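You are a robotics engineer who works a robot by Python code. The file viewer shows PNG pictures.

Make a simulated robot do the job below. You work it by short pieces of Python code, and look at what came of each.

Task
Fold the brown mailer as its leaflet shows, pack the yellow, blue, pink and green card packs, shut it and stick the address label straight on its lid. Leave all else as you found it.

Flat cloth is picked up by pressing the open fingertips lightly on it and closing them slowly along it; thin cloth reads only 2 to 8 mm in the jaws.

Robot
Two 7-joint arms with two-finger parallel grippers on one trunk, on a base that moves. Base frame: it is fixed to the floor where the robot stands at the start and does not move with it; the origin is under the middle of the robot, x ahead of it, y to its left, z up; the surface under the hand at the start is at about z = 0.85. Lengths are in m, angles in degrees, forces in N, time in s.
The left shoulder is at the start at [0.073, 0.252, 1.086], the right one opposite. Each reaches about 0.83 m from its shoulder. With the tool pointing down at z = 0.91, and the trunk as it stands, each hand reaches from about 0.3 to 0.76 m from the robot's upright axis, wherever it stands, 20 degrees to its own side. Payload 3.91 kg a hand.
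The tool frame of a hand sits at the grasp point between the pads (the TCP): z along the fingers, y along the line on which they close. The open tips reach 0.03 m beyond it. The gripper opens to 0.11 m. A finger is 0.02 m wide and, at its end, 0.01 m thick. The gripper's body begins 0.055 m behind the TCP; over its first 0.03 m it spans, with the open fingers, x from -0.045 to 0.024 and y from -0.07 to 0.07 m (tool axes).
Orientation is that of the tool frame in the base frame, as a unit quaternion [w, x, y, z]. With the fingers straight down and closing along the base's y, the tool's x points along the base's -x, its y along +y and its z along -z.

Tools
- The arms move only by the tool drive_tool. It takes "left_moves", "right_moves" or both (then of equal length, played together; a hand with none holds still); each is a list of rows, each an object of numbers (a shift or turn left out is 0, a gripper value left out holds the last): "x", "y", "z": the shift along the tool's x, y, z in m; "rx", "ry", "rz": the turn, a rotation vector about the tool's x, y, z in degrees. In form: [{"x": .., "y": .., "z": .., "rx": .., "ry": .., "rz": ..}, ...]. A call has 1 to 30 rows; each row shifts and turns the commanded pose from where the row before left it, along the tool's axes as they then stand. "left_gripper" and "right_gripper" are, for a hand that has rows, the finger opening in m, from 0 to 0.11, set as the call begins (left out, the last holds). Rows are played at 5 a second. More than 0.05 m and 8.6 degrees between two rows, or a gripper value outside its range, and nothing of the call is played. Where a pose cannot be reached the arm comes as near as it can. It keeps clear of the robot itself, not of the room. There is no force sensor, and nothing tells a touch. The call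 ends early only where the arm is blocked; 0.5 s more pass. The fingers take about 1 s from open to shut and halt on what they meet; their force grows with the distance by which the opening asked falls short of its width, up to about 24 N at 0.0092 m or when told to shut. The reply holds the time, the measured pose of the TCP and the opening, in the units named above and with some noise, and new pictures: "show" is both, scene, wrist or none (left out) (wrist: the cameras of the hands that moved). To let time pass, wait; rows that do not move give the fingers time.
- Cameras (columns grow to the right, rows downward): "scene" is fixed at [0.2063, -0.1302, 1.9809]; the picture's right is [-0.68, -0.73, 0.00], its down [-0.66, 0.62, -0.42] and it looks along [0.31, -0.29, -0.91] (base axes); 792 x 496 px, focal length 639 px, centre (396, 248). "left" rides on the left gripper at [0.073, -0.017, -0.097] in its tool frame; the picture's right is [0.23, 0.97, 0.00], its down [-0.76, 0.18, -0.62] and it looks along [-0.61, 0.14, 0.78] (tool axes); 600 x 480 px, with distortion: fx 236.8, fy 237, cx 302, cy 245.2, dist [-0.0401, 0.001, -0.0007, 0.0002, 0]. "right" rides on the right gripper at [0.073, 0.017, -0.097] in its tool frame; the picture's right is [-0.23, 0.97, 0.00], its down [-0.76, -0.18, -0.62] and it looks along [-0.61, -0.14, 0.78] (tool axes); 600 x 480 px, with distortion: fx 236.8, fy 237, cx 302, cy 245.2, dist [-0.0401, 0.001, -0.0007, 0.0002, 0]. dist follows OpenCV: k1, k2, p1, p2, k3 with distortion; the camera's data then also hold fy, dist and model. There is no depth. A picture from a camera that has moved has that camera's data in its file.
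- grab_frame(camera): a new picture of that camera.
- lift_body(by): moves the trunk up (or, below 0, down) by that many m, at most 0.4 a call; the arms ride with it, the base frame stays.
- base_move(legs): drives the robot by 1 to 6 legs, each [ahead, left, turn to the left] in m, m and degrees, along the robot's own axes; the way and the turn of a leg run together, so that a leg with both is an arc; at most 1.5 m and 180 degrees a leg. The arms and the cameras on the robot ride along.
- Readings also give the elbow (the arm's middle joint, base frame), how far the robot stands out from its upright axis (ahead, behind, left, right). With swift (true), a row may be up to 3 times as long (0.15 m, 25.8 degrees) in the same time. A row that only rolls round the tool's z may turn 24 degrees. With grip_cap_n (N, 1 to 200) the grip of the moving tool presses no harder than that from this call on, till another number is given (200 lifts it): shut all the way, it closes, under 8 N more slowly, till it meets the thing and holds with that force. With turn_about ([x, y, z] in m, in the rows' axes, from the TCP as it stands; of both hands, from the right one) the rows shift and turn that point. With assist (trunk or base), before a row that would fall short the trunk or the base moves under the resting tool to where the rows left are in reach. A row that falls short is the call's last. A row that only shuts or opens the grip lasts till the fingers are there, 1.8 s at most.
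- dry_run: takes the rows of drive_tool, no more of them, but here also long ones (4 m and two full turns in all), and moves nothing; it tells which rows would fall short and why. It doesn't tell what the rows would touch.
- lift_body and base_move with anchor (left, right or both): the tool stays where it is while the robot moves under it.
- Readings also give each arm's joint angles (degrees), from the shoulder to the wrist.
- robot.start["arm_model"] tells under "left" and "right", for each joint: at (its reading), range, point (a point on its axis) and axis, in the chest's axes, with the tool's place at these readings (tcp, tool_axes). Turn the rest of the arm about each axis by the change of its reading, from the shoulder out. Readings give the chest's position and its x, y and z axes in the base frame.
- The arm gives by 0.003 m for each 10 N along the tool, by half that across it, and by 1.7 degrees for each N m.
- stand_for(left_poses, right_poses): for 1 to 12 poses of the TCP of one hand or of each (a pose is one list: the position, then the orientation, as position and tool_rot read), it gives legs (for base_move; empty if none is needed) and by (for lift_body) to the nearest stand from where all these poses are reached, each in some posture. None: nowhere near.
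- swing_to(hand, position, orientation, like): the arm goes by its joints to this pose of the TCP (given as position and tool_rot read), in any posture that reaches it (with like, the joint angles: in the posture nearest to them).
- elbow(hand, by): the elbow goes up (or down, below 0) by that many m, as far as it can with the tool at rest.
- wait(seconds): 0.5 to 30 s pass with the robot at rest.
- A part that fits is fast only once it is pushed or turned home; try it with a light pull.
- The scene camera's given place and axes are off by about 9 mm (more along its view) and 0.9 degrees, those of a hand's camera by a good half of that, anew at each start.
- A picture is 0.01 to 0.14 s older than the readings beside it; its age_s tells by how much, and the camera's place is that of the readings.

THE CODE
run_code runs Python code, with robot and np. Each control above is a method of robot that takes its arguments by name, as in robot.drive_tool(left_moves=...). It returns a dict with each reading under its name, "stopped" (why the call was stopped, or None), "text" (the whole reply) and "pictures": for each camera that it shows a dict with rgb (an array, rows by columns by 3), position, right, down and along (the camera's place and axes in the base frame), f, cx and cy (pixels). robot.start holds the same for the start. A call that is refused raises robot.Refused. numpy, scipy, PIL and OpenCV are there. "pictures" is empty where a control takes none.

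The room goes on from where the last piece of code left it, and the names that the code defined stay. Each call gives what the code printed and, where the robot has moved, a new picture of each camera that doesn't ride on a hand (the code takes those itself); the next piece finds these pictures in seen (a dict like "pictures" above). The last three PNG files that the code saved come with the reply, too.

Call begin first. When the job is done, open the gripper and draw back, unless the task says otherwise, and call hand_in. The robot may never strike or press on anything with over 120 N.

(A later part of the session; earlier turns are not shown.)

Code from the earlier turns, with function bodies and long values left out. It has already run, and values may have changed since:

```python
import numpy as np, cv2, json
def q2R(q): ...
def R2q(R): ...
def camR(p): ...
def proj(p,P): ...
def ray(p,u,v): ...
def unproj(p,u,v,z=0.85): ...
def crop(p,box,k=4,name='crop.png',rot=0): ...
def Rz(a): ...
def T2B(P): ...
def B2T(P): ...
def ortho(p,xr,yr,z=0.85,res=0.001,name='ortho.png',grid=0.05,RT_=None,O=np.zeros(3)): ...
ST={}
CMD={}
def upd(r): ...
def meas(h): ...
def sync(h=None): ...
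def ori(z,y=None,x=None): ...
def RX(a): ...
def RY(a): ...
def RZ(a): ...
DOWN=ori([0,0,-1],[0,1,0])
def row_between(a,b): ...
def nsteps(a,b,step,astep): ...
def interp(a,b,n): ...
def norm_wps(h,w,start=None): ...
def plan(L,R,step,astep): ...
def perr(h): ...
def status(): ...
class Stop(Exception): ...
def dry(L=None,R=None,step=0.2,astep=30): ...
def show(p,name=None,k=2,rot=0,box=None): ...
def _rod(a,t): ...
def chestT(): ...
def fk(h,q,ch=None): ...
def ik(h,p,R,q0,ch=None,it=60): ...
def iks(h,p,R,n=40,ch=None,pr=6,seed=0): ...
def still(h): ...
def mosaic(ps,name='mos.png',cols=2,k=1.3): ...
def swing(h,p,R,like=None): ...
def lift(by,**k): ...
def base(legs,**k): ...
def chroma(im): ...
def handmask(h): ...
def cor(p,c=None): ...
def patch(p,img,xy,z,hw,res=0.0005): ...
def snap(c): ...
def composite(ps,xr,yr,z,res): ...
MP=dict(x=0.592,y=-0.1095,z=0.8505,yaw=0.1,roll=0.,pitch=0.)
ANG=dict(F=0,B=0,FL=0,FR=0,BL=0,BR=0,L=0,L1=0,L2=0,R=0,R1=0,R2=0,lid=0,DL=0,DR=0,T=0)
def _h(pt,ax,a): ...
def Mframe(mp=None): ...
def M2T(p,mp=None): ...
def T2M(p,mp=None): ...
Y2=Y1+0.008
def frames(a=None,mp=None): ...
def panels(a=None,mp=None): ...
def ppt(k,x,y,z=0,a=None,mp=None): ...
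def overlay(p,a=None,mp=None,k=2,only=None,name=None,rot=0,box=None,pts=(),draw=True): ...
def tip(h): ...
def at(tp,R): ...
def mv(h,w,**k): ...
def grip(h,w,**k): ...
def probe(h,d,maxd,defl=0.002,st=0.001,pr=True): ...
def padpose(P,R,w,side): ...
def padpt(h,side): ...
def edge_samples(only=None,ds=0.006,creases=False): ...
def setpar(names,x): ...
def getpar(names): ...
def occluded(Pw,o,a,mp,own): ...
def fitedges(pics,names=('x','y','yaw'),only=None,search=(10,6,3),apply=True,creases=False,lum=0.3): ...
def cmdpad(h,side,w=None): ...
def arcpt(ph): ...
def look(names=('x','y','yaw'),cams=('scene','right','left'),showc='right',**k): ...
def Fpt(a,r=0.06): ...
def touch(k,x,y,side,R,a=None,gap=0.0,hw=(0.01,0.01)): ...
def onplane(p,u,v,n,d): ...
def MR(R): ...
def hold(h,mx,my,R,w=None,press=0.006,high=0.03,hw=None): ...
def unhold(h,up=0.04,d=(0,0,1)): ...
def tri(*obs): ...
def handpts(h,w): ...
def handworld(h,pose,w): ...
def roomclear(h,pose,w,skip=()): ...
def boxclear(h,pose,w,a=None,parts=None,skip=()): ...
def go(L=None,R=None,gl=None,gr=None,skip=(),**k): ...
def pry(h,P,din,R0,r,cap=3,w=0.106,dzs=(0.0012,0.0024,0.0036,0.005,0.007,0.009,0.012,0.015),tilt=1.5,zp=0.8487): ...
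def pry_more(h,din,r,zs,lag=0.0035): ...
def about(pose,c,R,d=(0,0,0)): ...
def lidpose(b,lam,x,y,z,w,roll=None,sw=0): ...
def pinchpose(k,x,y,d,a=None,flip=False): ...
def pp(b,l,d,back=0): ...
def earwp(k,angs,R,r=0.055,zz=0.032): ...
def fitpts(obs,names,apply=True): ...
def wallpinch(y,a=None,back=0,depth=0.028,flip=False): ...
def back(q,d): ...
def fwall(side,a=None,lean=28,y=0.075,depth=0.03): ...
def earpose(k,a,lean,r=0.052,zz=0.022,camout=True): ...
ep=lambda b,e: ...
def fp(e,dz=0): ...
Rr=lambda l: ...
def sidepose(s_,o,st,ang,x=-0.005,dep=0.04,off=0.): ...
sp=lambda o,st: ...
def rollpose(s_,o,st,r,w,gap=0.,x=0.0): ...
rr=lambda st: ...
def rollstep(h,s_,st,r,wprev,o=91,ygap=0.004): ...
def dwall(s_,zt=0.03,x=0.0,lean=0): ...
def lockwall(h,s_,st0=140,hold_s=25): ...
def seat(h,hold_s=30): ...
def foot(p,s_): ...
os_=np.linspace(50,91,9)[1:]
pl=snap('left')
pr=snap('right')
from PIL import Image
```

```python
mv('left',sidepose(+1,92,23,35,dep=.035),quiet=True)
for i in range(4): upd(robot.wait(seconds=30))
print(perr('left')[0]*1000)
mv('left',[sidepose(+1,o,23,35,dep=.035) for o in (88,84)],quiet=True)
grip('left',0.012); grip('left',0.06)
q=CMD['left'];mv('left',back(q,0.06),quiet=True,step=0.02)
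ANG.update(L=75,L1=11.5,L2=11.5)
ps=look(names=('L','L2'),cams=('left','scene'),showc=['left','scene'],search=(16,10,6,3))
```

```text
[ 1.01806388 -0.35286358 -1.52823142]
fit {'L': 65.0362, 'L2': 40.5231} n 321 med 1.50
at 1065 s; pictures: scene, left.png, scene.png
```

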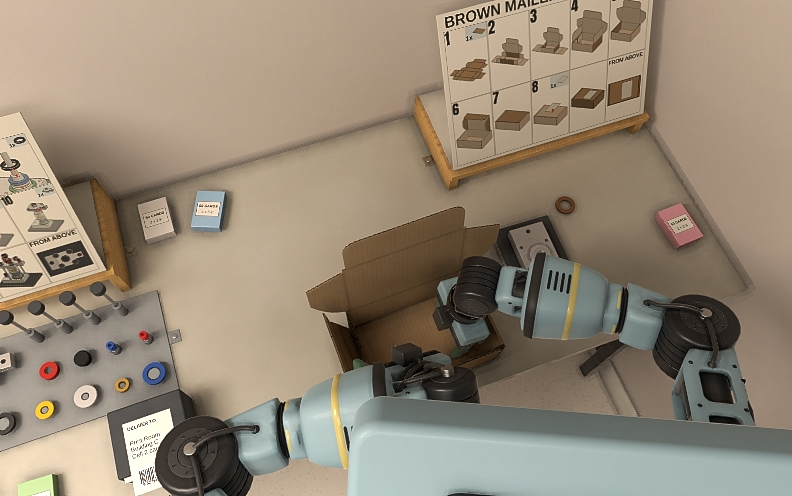

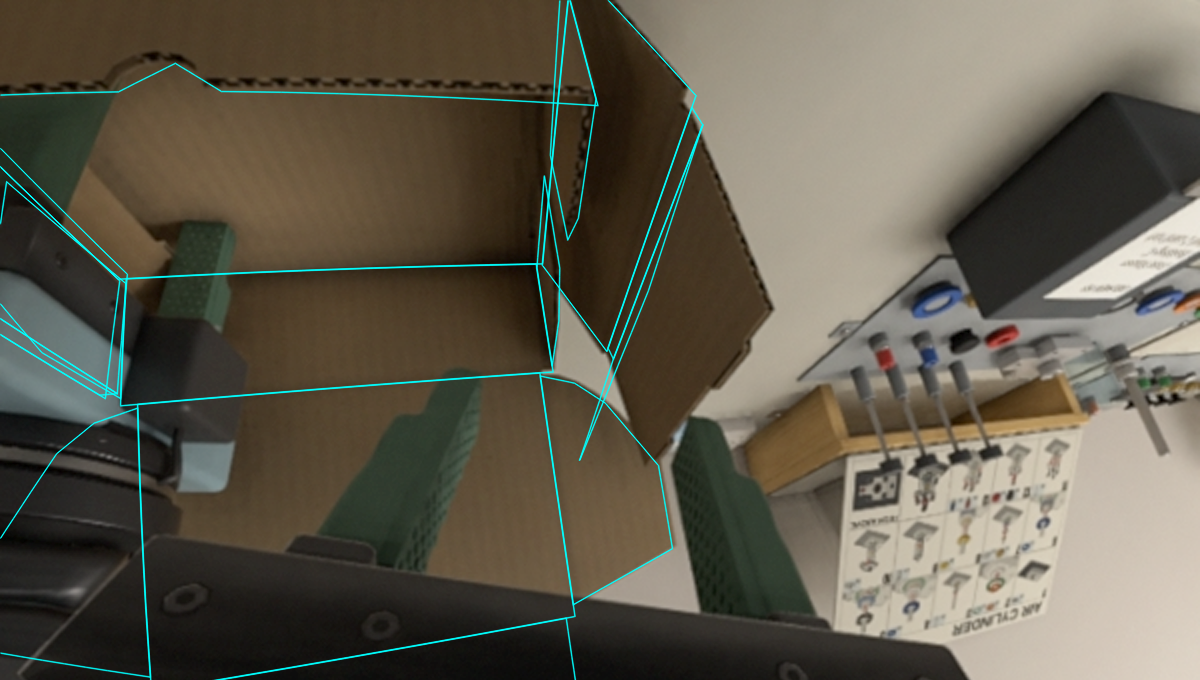

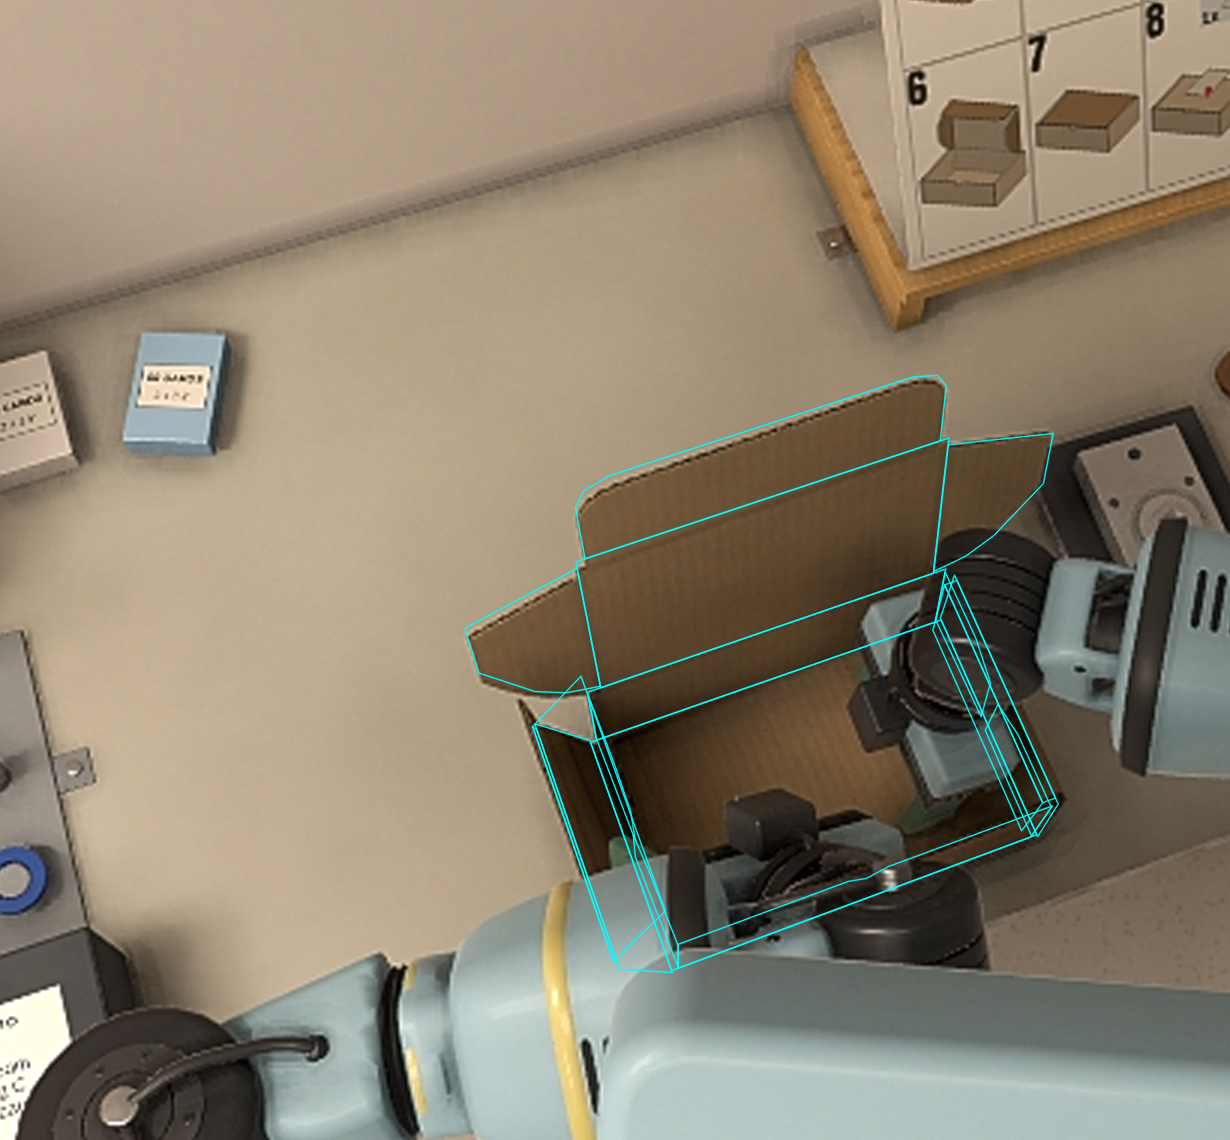

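```python
ANG.update(L=66,L1=2,L2=5)
mv('left',(CMD['left'][0]+[0,0,0.04],None),quiet=True)
mv('left',(np.array([0.52,-0.02,1.09]),MR(DOWN)),quiet=True,free='l')
unhold('right',0.10)
pr1=snap('right')
ANG.update(R=86,R1=70,R2=70)
overlay(pr1,name='r1.png')
mv('right',at(M2T([0.0,-0.10,0.105]),MR(DOWN)),quiet=True,free='r')
pr2=snap('right');overlay(pr2,name='r2.png',draw=False)
status()
```

```text
left pos [ 0.5237 -0.0205  1.0897] err mm [ 3.7 -0.5 -0.3] deg [-0.3 -0.3 -0. ] w 0.0601 q [92.5, 24.9, -78.8, 95.2, 85.7, -98.9, 69.9] elb [0.39 0.25 1.23]
right pos [ 0.5312 -0.3184  0.9852] err mm [ 0.2 -1.6 -1.1] deg [ 0.2  0.  -0.1] w 0.0706 q [79.4, 40.5, -78.3, 98.1, 76.1, -91.3, 55.6] elb [ 0.34 -0.56  1.18]
at 1072 s; pictures: scene, r1.png, r2.png
```

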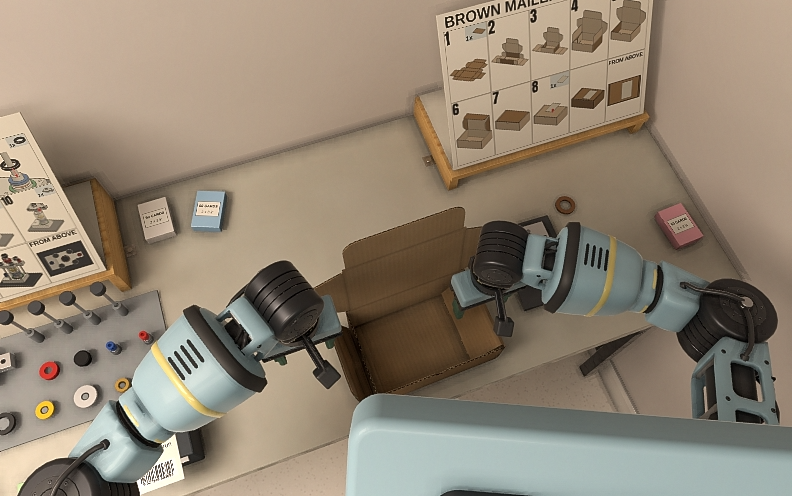

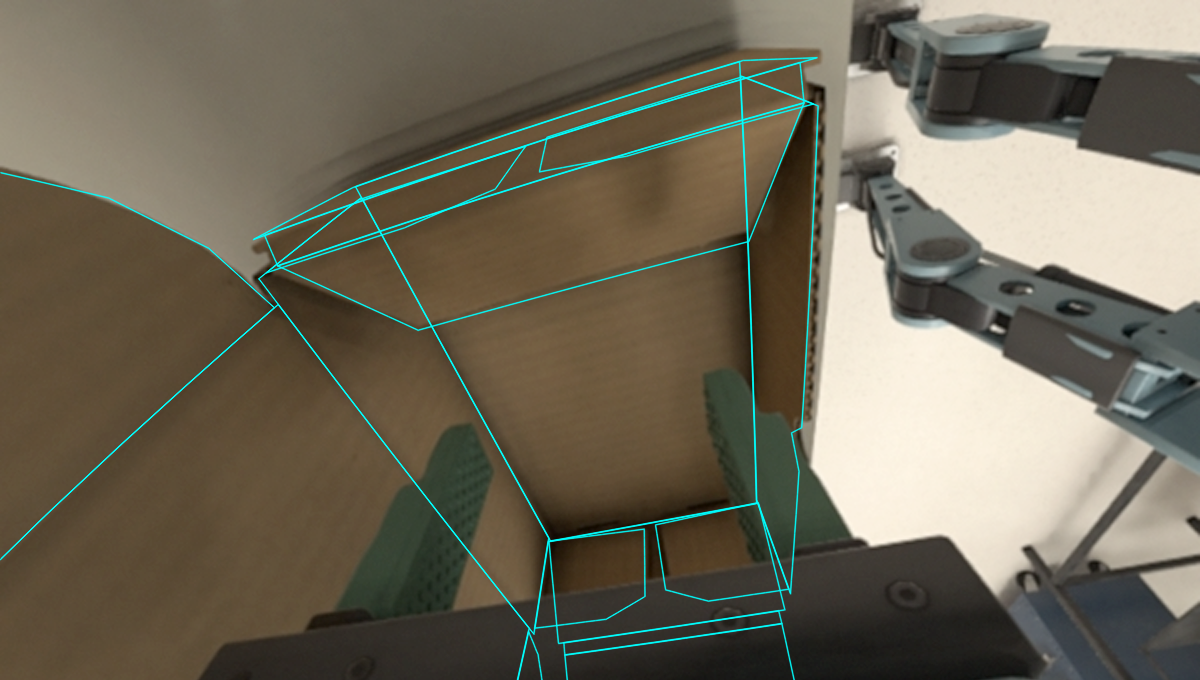

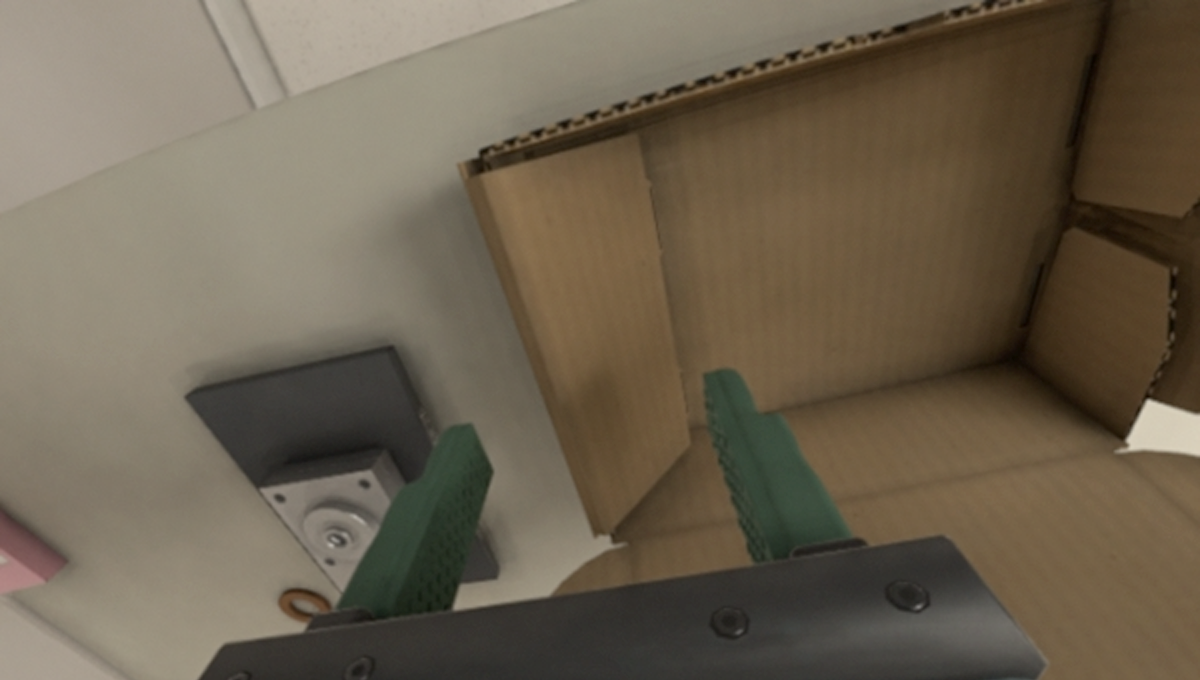

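```python
def campose(h,C,R):
    off=np.array([0.073,0.017 if h=='right' else -0.017,-0.097]);return (np.array(C,float)-R@off,R)
q=campose('right',M2T([-0.135,-0.110,0.135]),MR(RY(-45)@DOWN))
print(q[0],T2M(q[0]+q[1][:,2]*0.03))
grip('right',0.11)
mv('right',q,quiet=True,free='r')
pr3=snap('right')
c=proj(pr3,T2B(M2T([-0.07,-0.11,0.07])));print(c)
bx=(c[0]-60,max(c[1]-55,0),c[0]+60,c[1]+45)
overlay(pr3,name='r3.png',k=8,box=bx);overlay(pr3,name='r4.png',k=8,box=bx,draw=False);overlay(pr3,name='r5.png',draw=False)
```

```text
[ 0.51653276 -0.34394865  0.96932944] [ 0.00642136 -0.127       0.09681623]
[284.94353513  72.62419321]
at 1074 s; pictures: scene, r3.png, r4.png, r5.png
```

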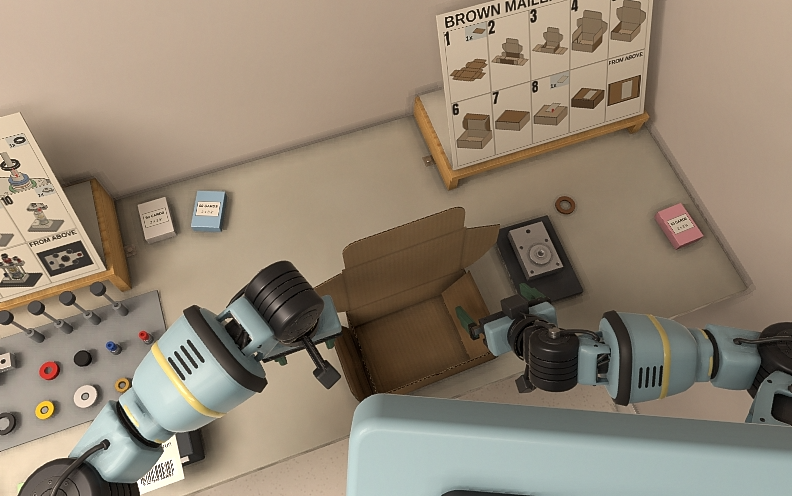

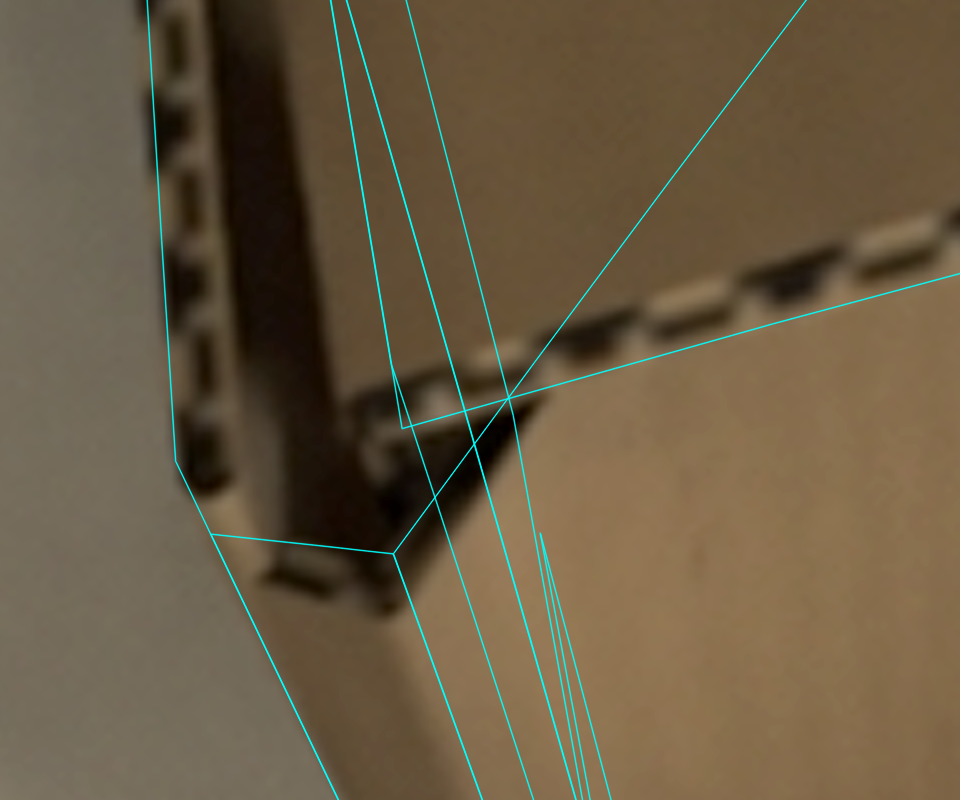

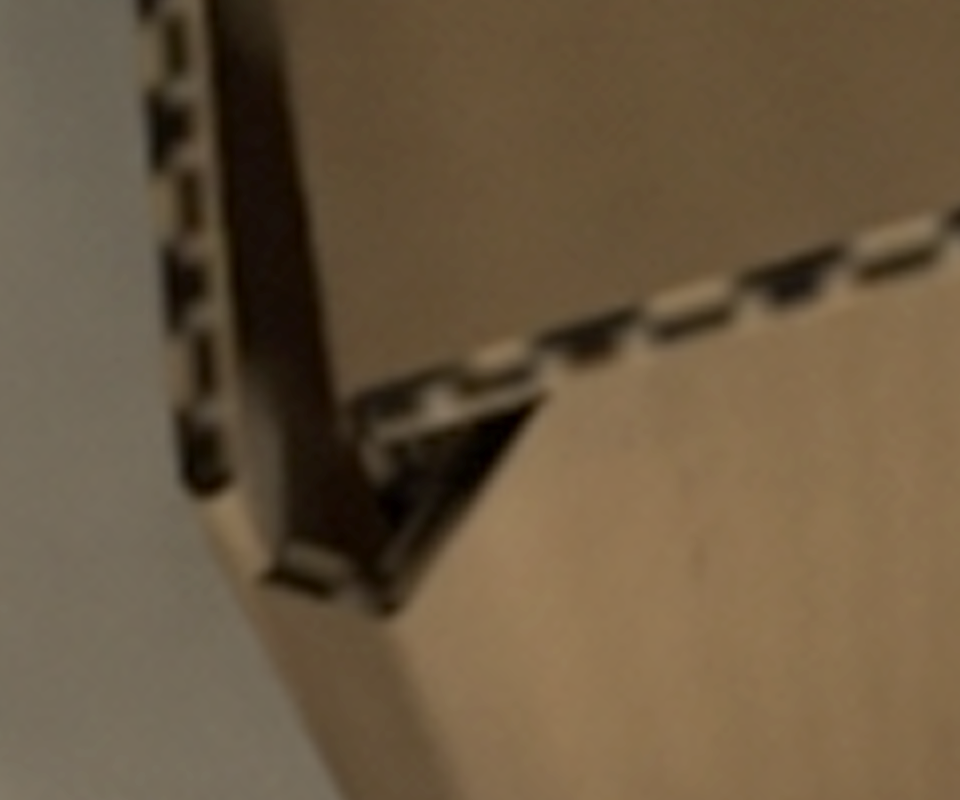

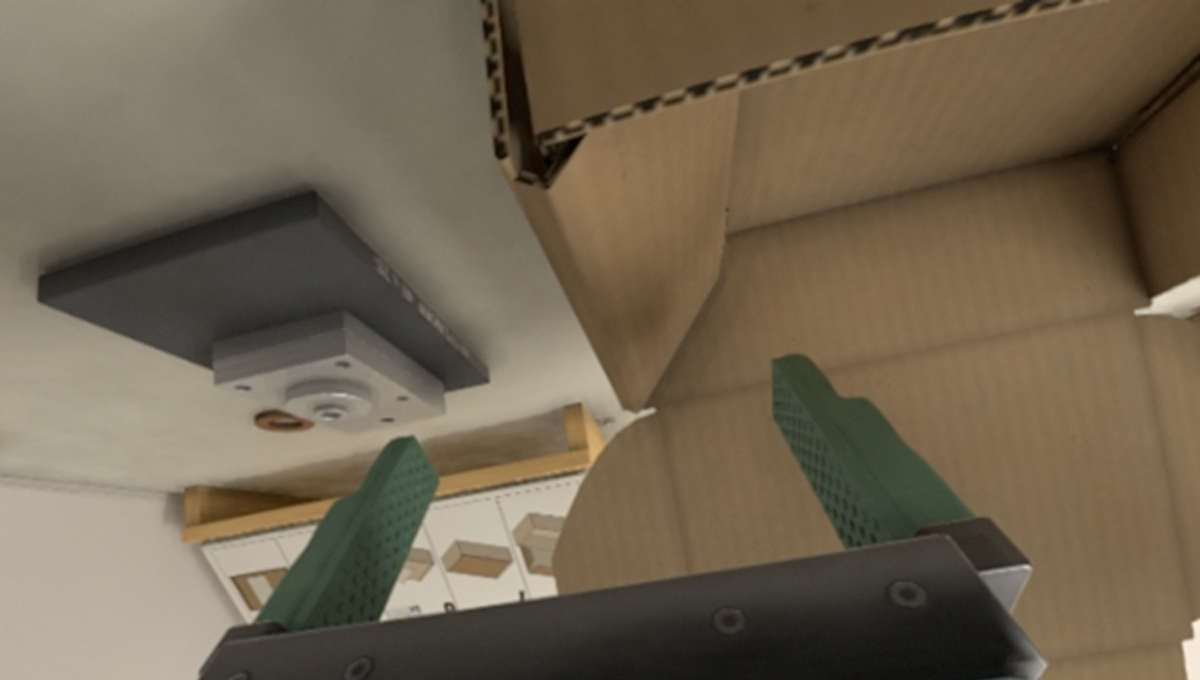

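```python
ANG.update(R=86,R1=60,R2=80)
mv('right',at(M2T([0.0,-0.06,0.12]),MR(DOWN)),quiet=True,free='r')
grip('right',0.07)
RRx=MR(RX(8)@RZ(90)@DOWN)
mv('right',at(M2T([0.0,-0.05,0.11]),RRx),quiet=True,free='r')
ps=look(names=('x','y','yaw'),cams=('left','scene','right'),showc=[],only=['base','F','B','FL','BL','lid','T','DL','DR'])
RRx=MR(RX(8)@RZ(90)@DOWN)
hold('right',0,-0.04,RRx,high=0.09)
ps=look(names=('L','L2'),cams=('left','scene'),showc=['left','scene'],search=(6,3),only=['L','L2'])
print(MP,ANG)
```

```text
fit {'x': 0.5272, 'y': -0.2174, 'yaw': 1.2173} n 304 med 0.90
hold right [ 0.527  -0.255   0.8541] lag [-1.   2.4  6.4]
fit {'L': 72.9558, 'L2': -20.2493} n 33 med 0.59
{'x': 0.5272170266291646, 'y': -0.2174149882334215, 'z': 0.8513, 'yaw': 1.2173078365320973, 'roll': 0.0, 'pitch': 0.0} {'F': 89, 'B': 85.48362692875294, 'FL': 88.44407984221611, 'FR': 90, 'BL': 90.86342189220952, 'BR': 90, 'L': 72.95576099429559, 'L1': 2, 'L2': -20.24931023258881, 'R': 86, 'R1': 60, 'R2': 80, 'lid': -3.6496575695899196, 'DL': 0, 'DR': 1.0919226085715252, 'T': 0}
at 1084 s; pictures: scene, left.png, scene.png
```

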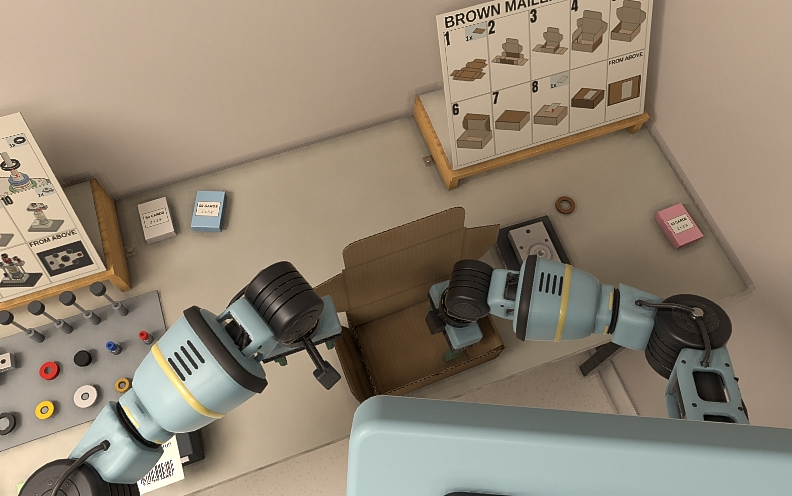

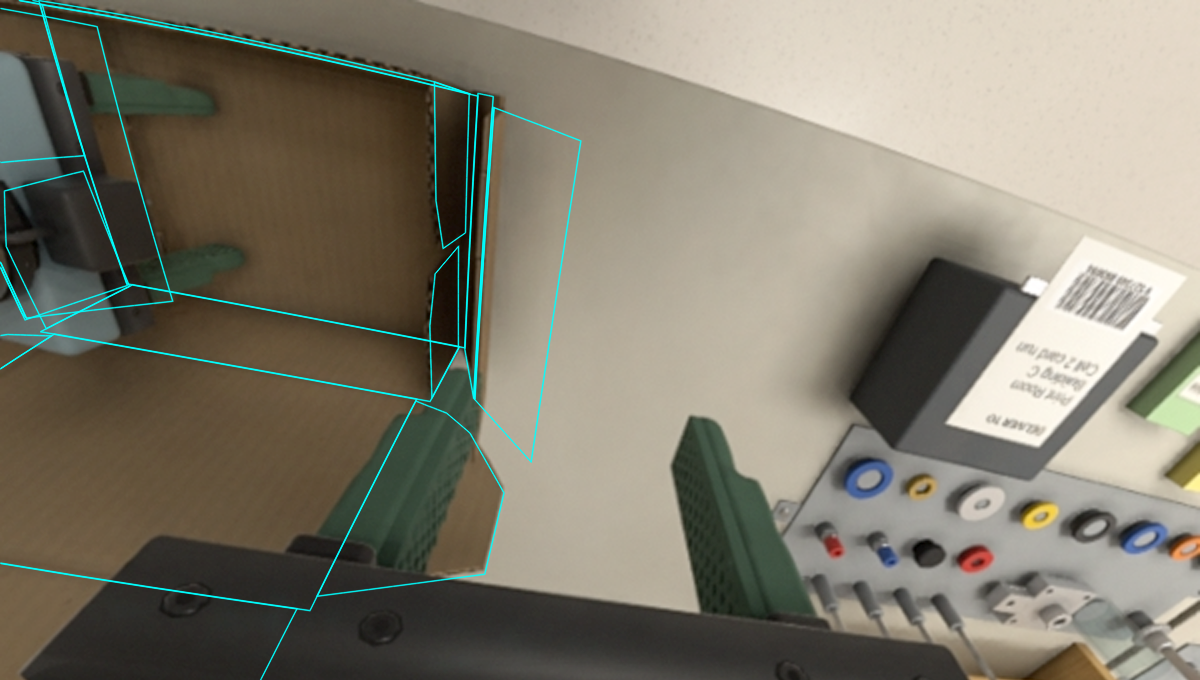

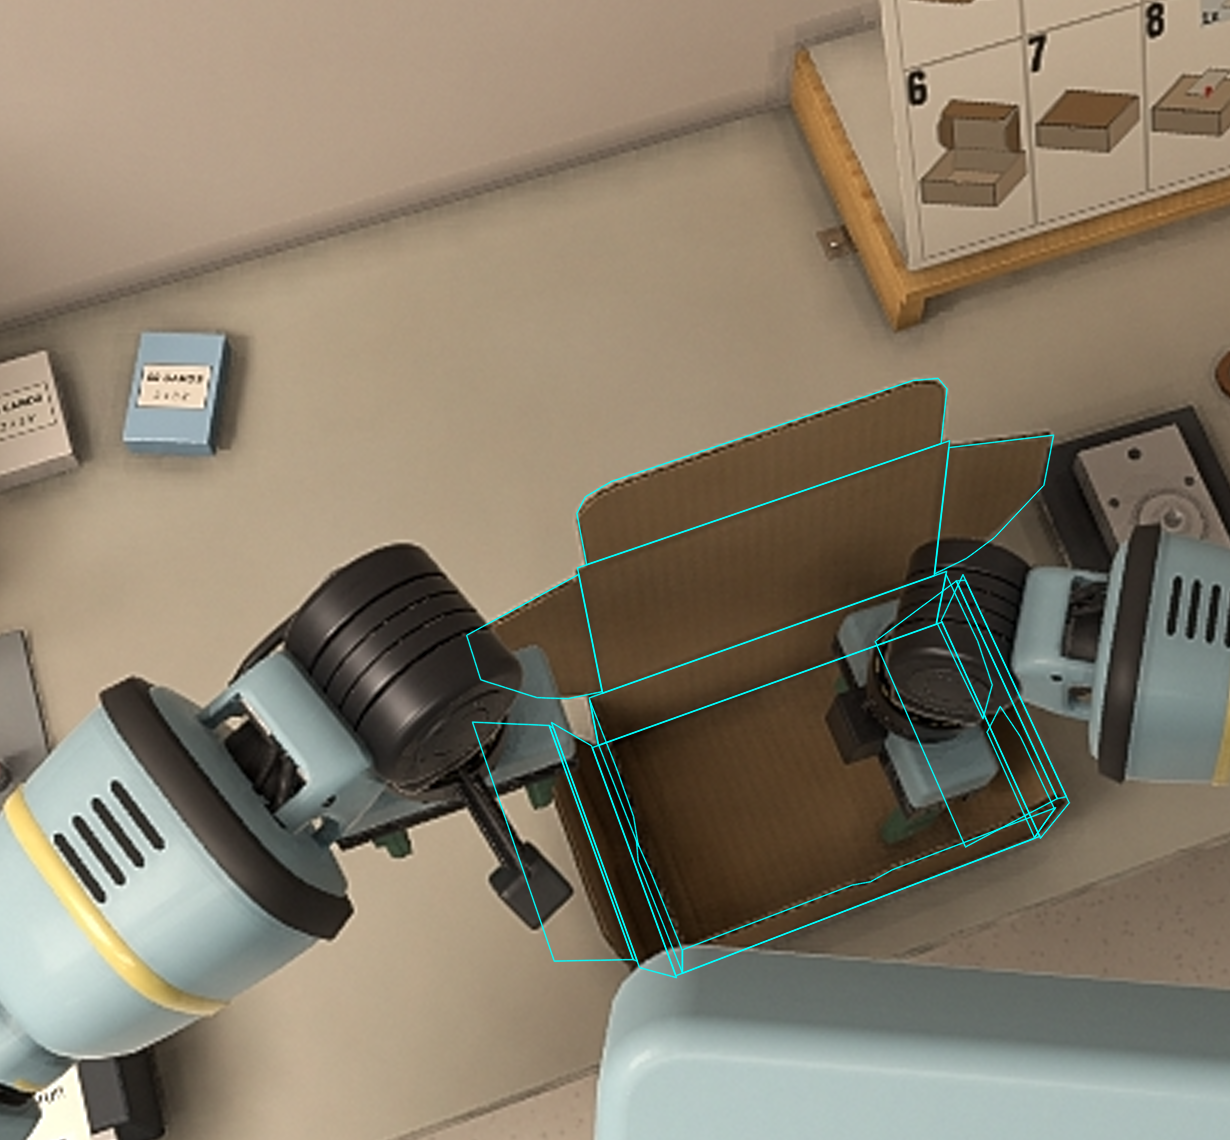

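```python
ANG.update(L=67,L1=2,L2=5)
grip('left',0.08)
q=rollpose(+1,67,7,0.042,0.08,gap=0.027)
mv('left',(q[0]+[0,0,0.05],q[1]),quiet=True,free='l')
mv('left',q,quiet=True,free='l',fix=True,step=0.015)
path=[rollpose(+1,o,st,0.042,0.08) for o,st in ((70,7),(76,10),(82,14),(87,20),(90,26))]
path+=[rollpose(+1,90,st,0.042+(st-20)*.00005,0.08) for st in range(32,75,6)]
mv('left',path,quiet=True,step=0.005)
print(perr('left')[0]*1000)
ANG.update(L=90,L1=37,L2=37)
ps=look(names=None,cams=('left','scene'),showc=['left','scene'])
```

```text
[ 0.28727863  0.25432657 -1.89613374]
at 1095 s; pictures: scene, left.png, scene.png
```

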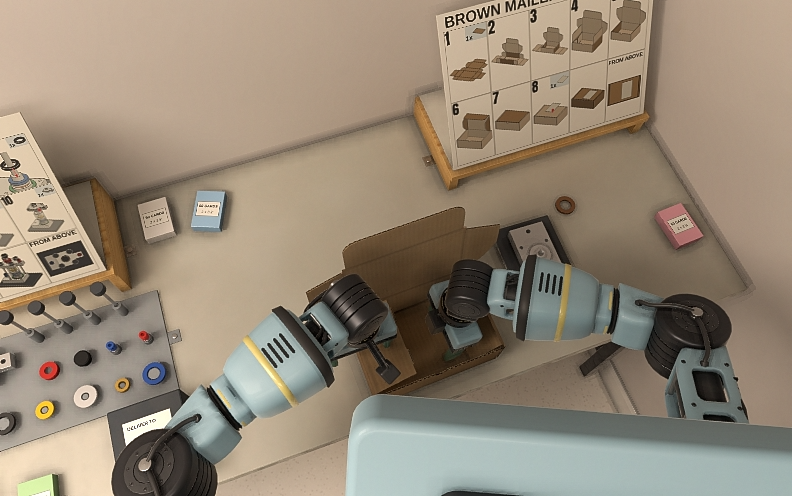

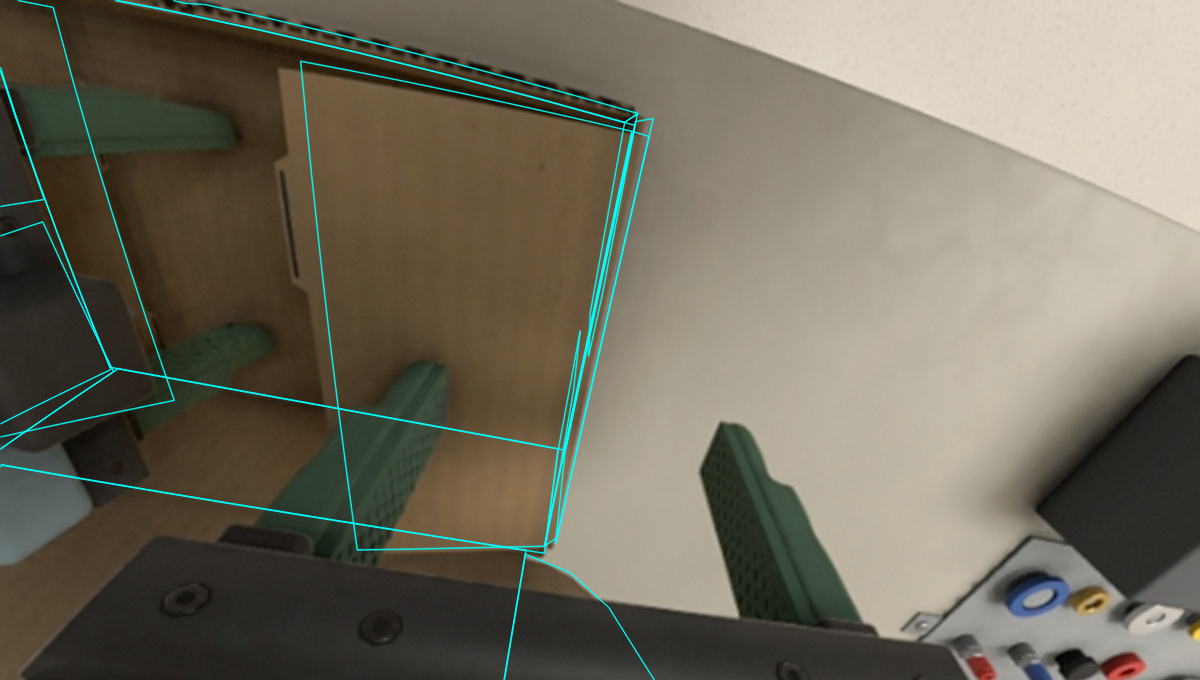

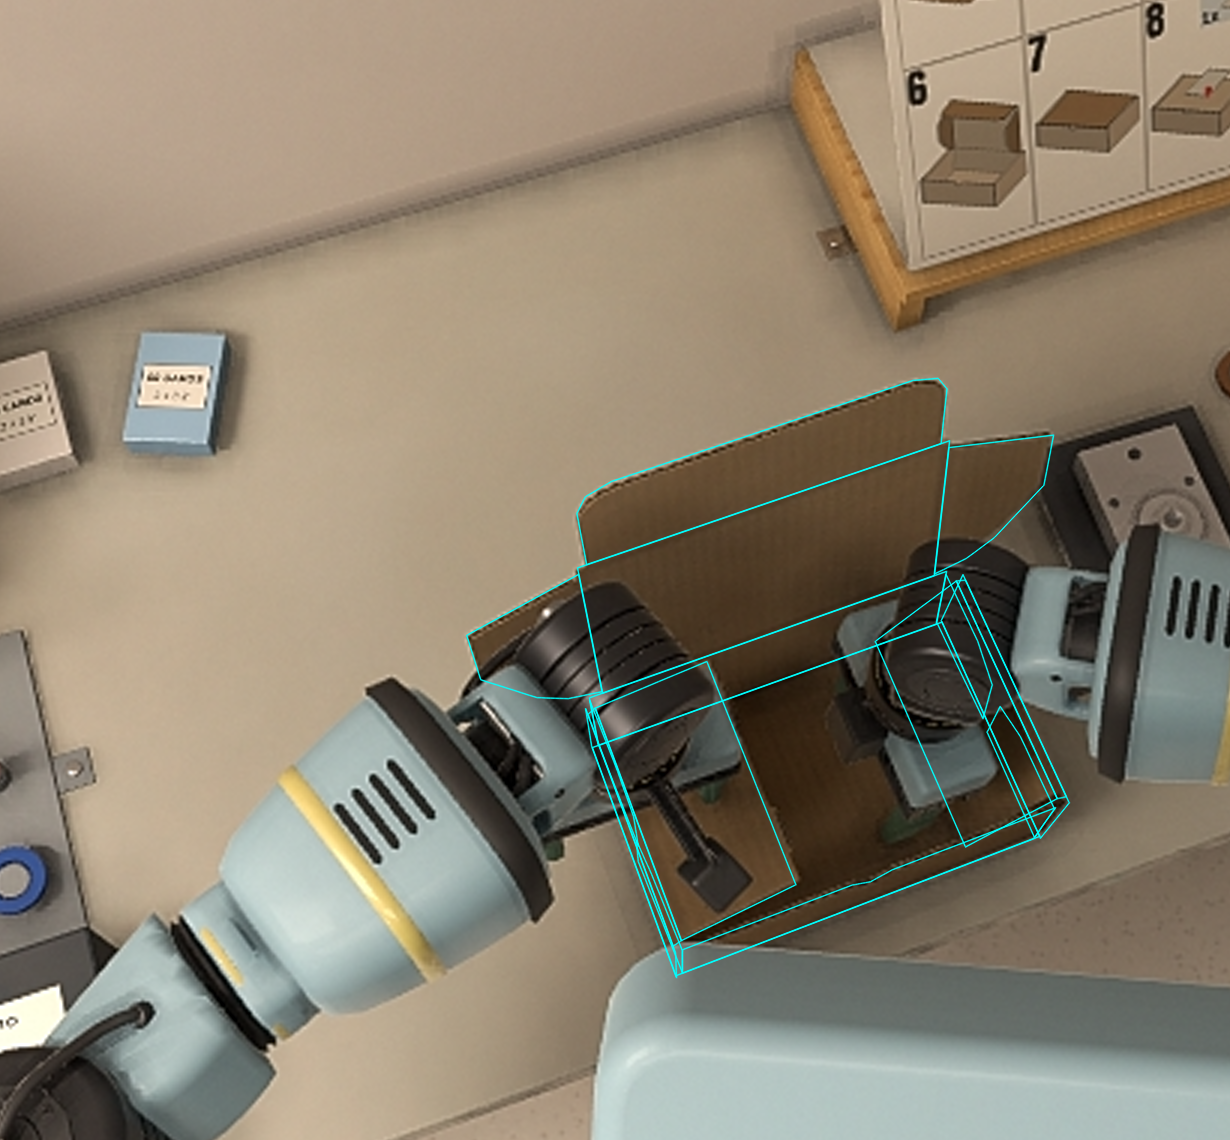

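```python
path=[rollpose(+1,o,st,0.043,0.08) for o,st in ((90,62),(88,50),(82,40),(75,34),(68,30))]+[rollpose(+1,67,30,0.043,0.08,gap=0.02)]
mv('left',path,quiet=True,step=0.01)
mv('left',(CMD['left'][0]+[0,0.01,0.03],None),quiet=True)
ANG.update(L=67,L1=18,L2=18)
q=campose('left',M2T([-0.135,0.13,0.16]),MR(RY(-45)@DOWN))
q=(q[0]+[0,0.02,0.03],q[1]);print(T2M(q[0]+q[1][:,2]*0.03))
grip('left',0.11)
mv('left',q,quiet=True,free='l')
ps=look(names=None,cams=('left','scene'),showc=['left'])
overlay(ps['left'],draw=False,name='l2.png')
```

```text
[0.00684624 0.16699549 0.15181623]
at 1101 s; pictures: scene, left.png, l2.png
```

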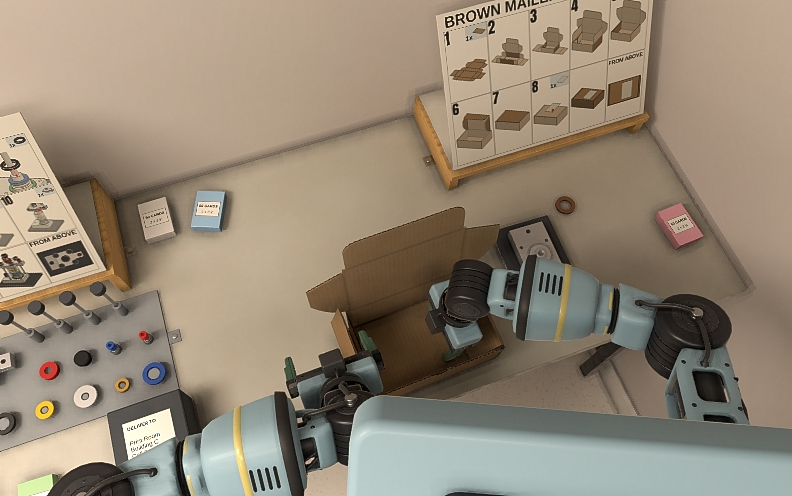

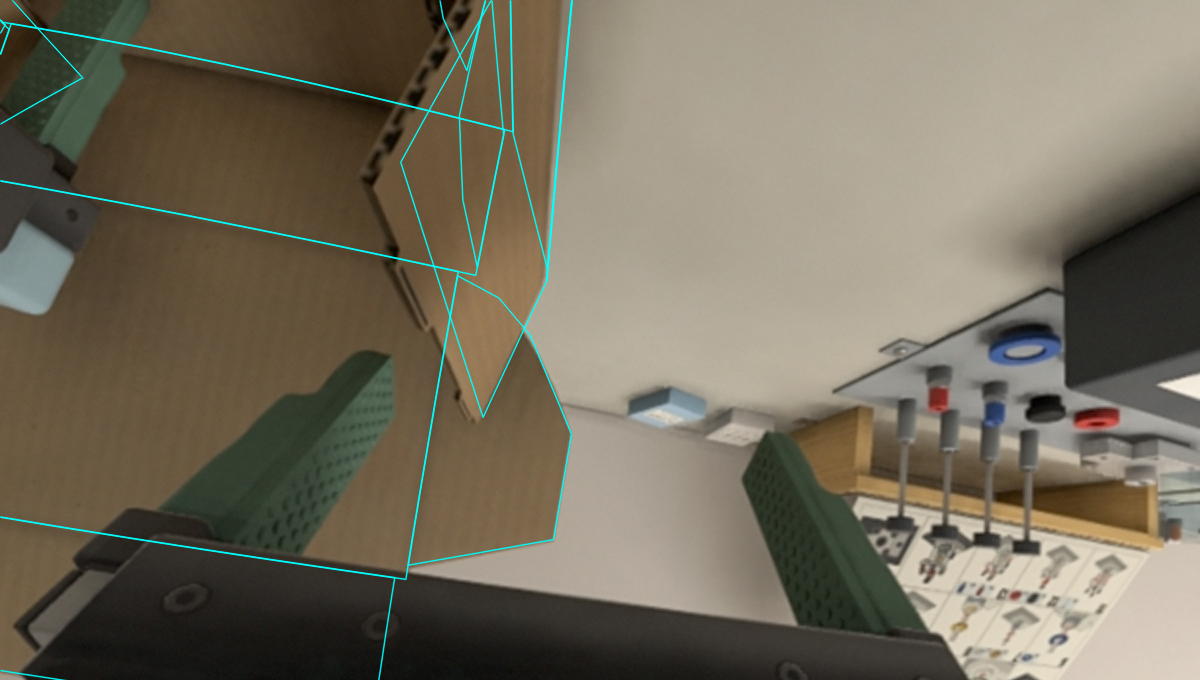

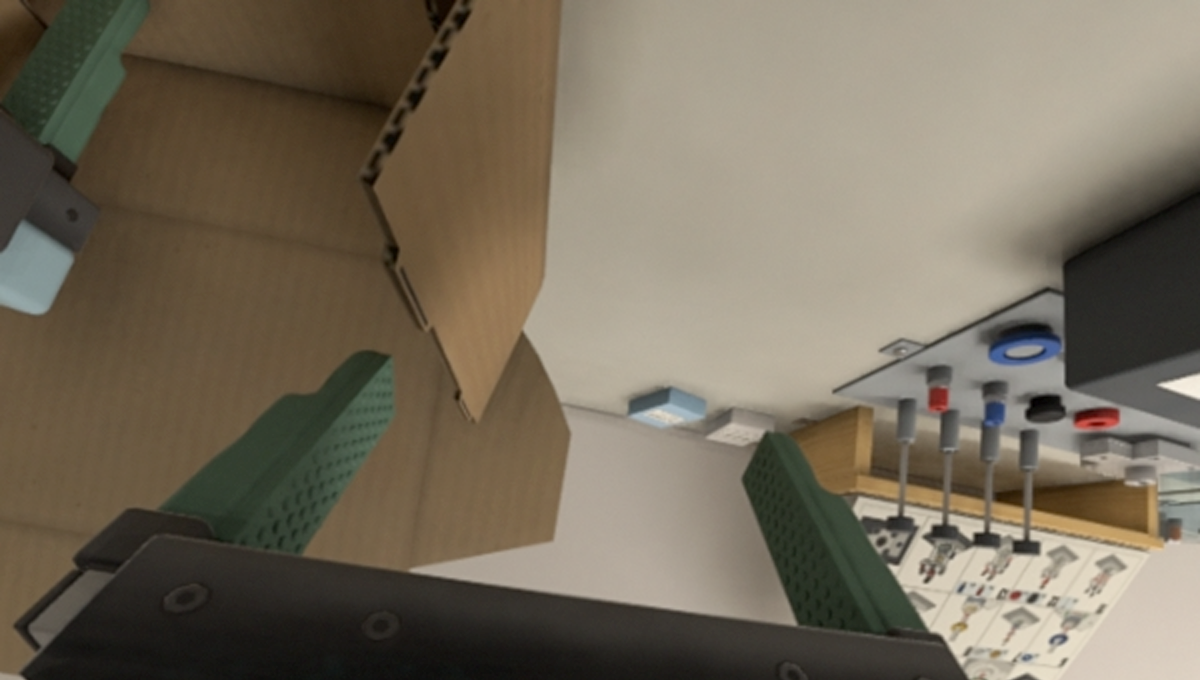

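```python
def rollpose2(s_,o,a1,a2,r,w,gap=0.,x=0.0):
    n='L' if s_>0 else 'R';a={n:o,n+'1':a1,n+'2':a2}
    T=frames(a)[n+'2'];nn=-T[:3,2];P=(T@np.array([x,s_*(Y2+r),0,1.]))[:3]
    R=MR(DOWN);c=P+nn*(0.001+gap+0.005*abs(nn@R[:,1]))
    return at(c+s_*R[:,1]*(w/2+0.005),R)
ANG.update(L=70,L1=19,L2=19)
mv('left',(CMD['left'][0]+[0,0,0.03],None),quiet=True)
W=0.05
q=rollpose2(+1,70,19,19,0.014,W,gap=0.015)
mv('left',(np.array([q[0][0],q[0][1],CMD['left'][0][2]+0.01]),q[1]),quiet=True,free='l',gl=W)
mv('left',q,quiet=True,free='l',fix=True,step=0.02)
seq=[(70,19,20),(76,24,24),(82,30,27),(87,36,30),(91,42,32),(92,50,33),(92,58,33),(92,66,33)]
mv('left',[rollpose2(+1,o,a,b,0.014,W) for o,a,b in seq],quiet=True,step=0.003)
print(perr('left')[0]*1000)
ANG.update(L=92,L1=66,L2=33)
ps=look(names=None,cams=('left','scene'),showc=['left'])
```

```text
[-2.4311465   2.58637251  3.19994631]
at 1112 s; pictures: scene, left.png
```

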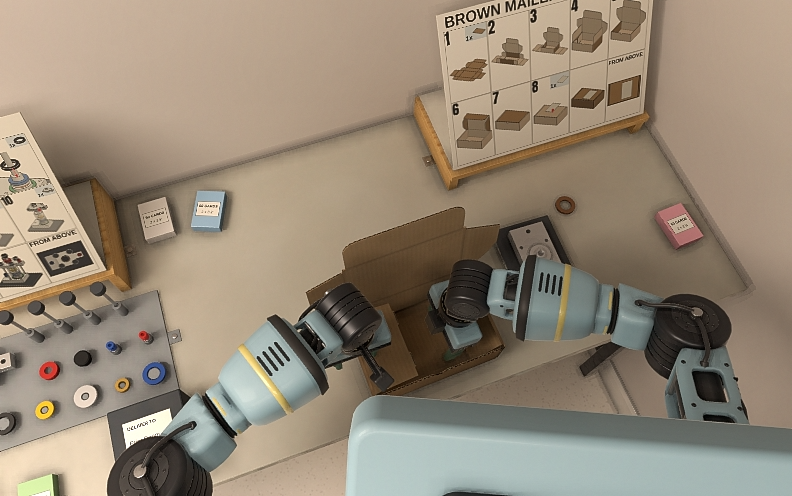

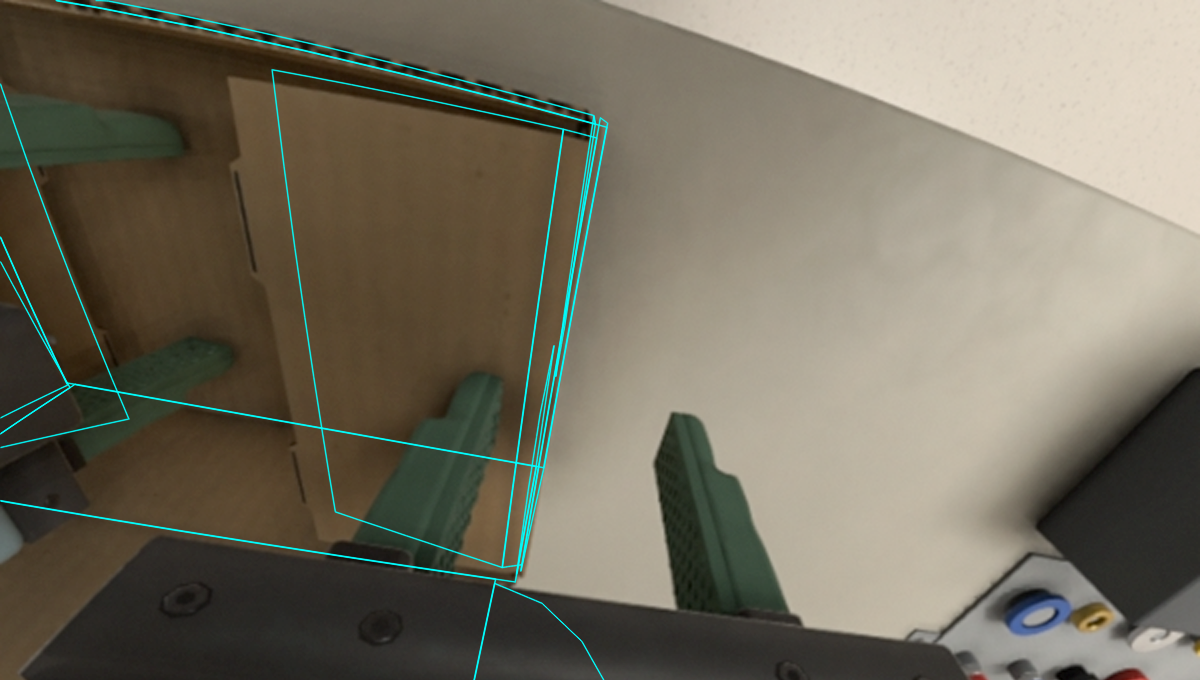

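```python
ANG.update(L=92,L1=58,L2=30)
fitedges([ps['left']],('L1','L2'),only=['L2'],search=(6,3))
print(T2M(padpt('left',-1)).round(4), T2M(ppt('L1',0,Y2)).round(4))
for k in ('FL','BL'): print(k, np.array([T2M(p) for p in panels()[k]]).round(4))
seq=[(92,74,33),(92,82,33),(92,90,33)]
mv('left',[rollpose2(+1,o,a,b,0.013,W) for o,a,b in seq],quiet=True,step=0.002)
print(perr('left')[0]*1000)
upd(robot.wait(seconds=3))
print(perr('left')[0]*1000, T2M(padpt('left',-1)).round(4))
ANG.update(L=92,L1=80,L2=33)
ps=look(names=('L1','L2'),cams=('left',),showc=['left'],only=['L2'])
```

```text
fit {'L1': 51.8252, 'L2': 35.0249} n 40 med 0.96
[-0.0024  0.1007  0.0771] [0.     0.1076 0.0763]
FL [[-0.0737  0.1126  0.003 ]
 [-0.0037  0.1145  0.0042]
 [-0.0046  0.1145  0.0562]
 [-0.0288  0.1138  0.0688]
 [-0.0748  0.1126  0.07  ]]
BL [[0.0738 0.1126 0.003 ]
 [0.0041 0.1115 0.0085]
 [0.0082 0.1115 0.0603]
 [0.0331 0.1119 0.0714]
 [0.0791 0.1126 0.0698]]
[-3.28041209  2.62622947  5.61092284]
[-1.62473346  1.61196704  4.11092284] [-0.0016  0.1     0.0713]
fit {'L1': 80.1402, 'L2': 32.9783} n 38 med 0.76
at 1116 s; pictures: scene, left.png
```

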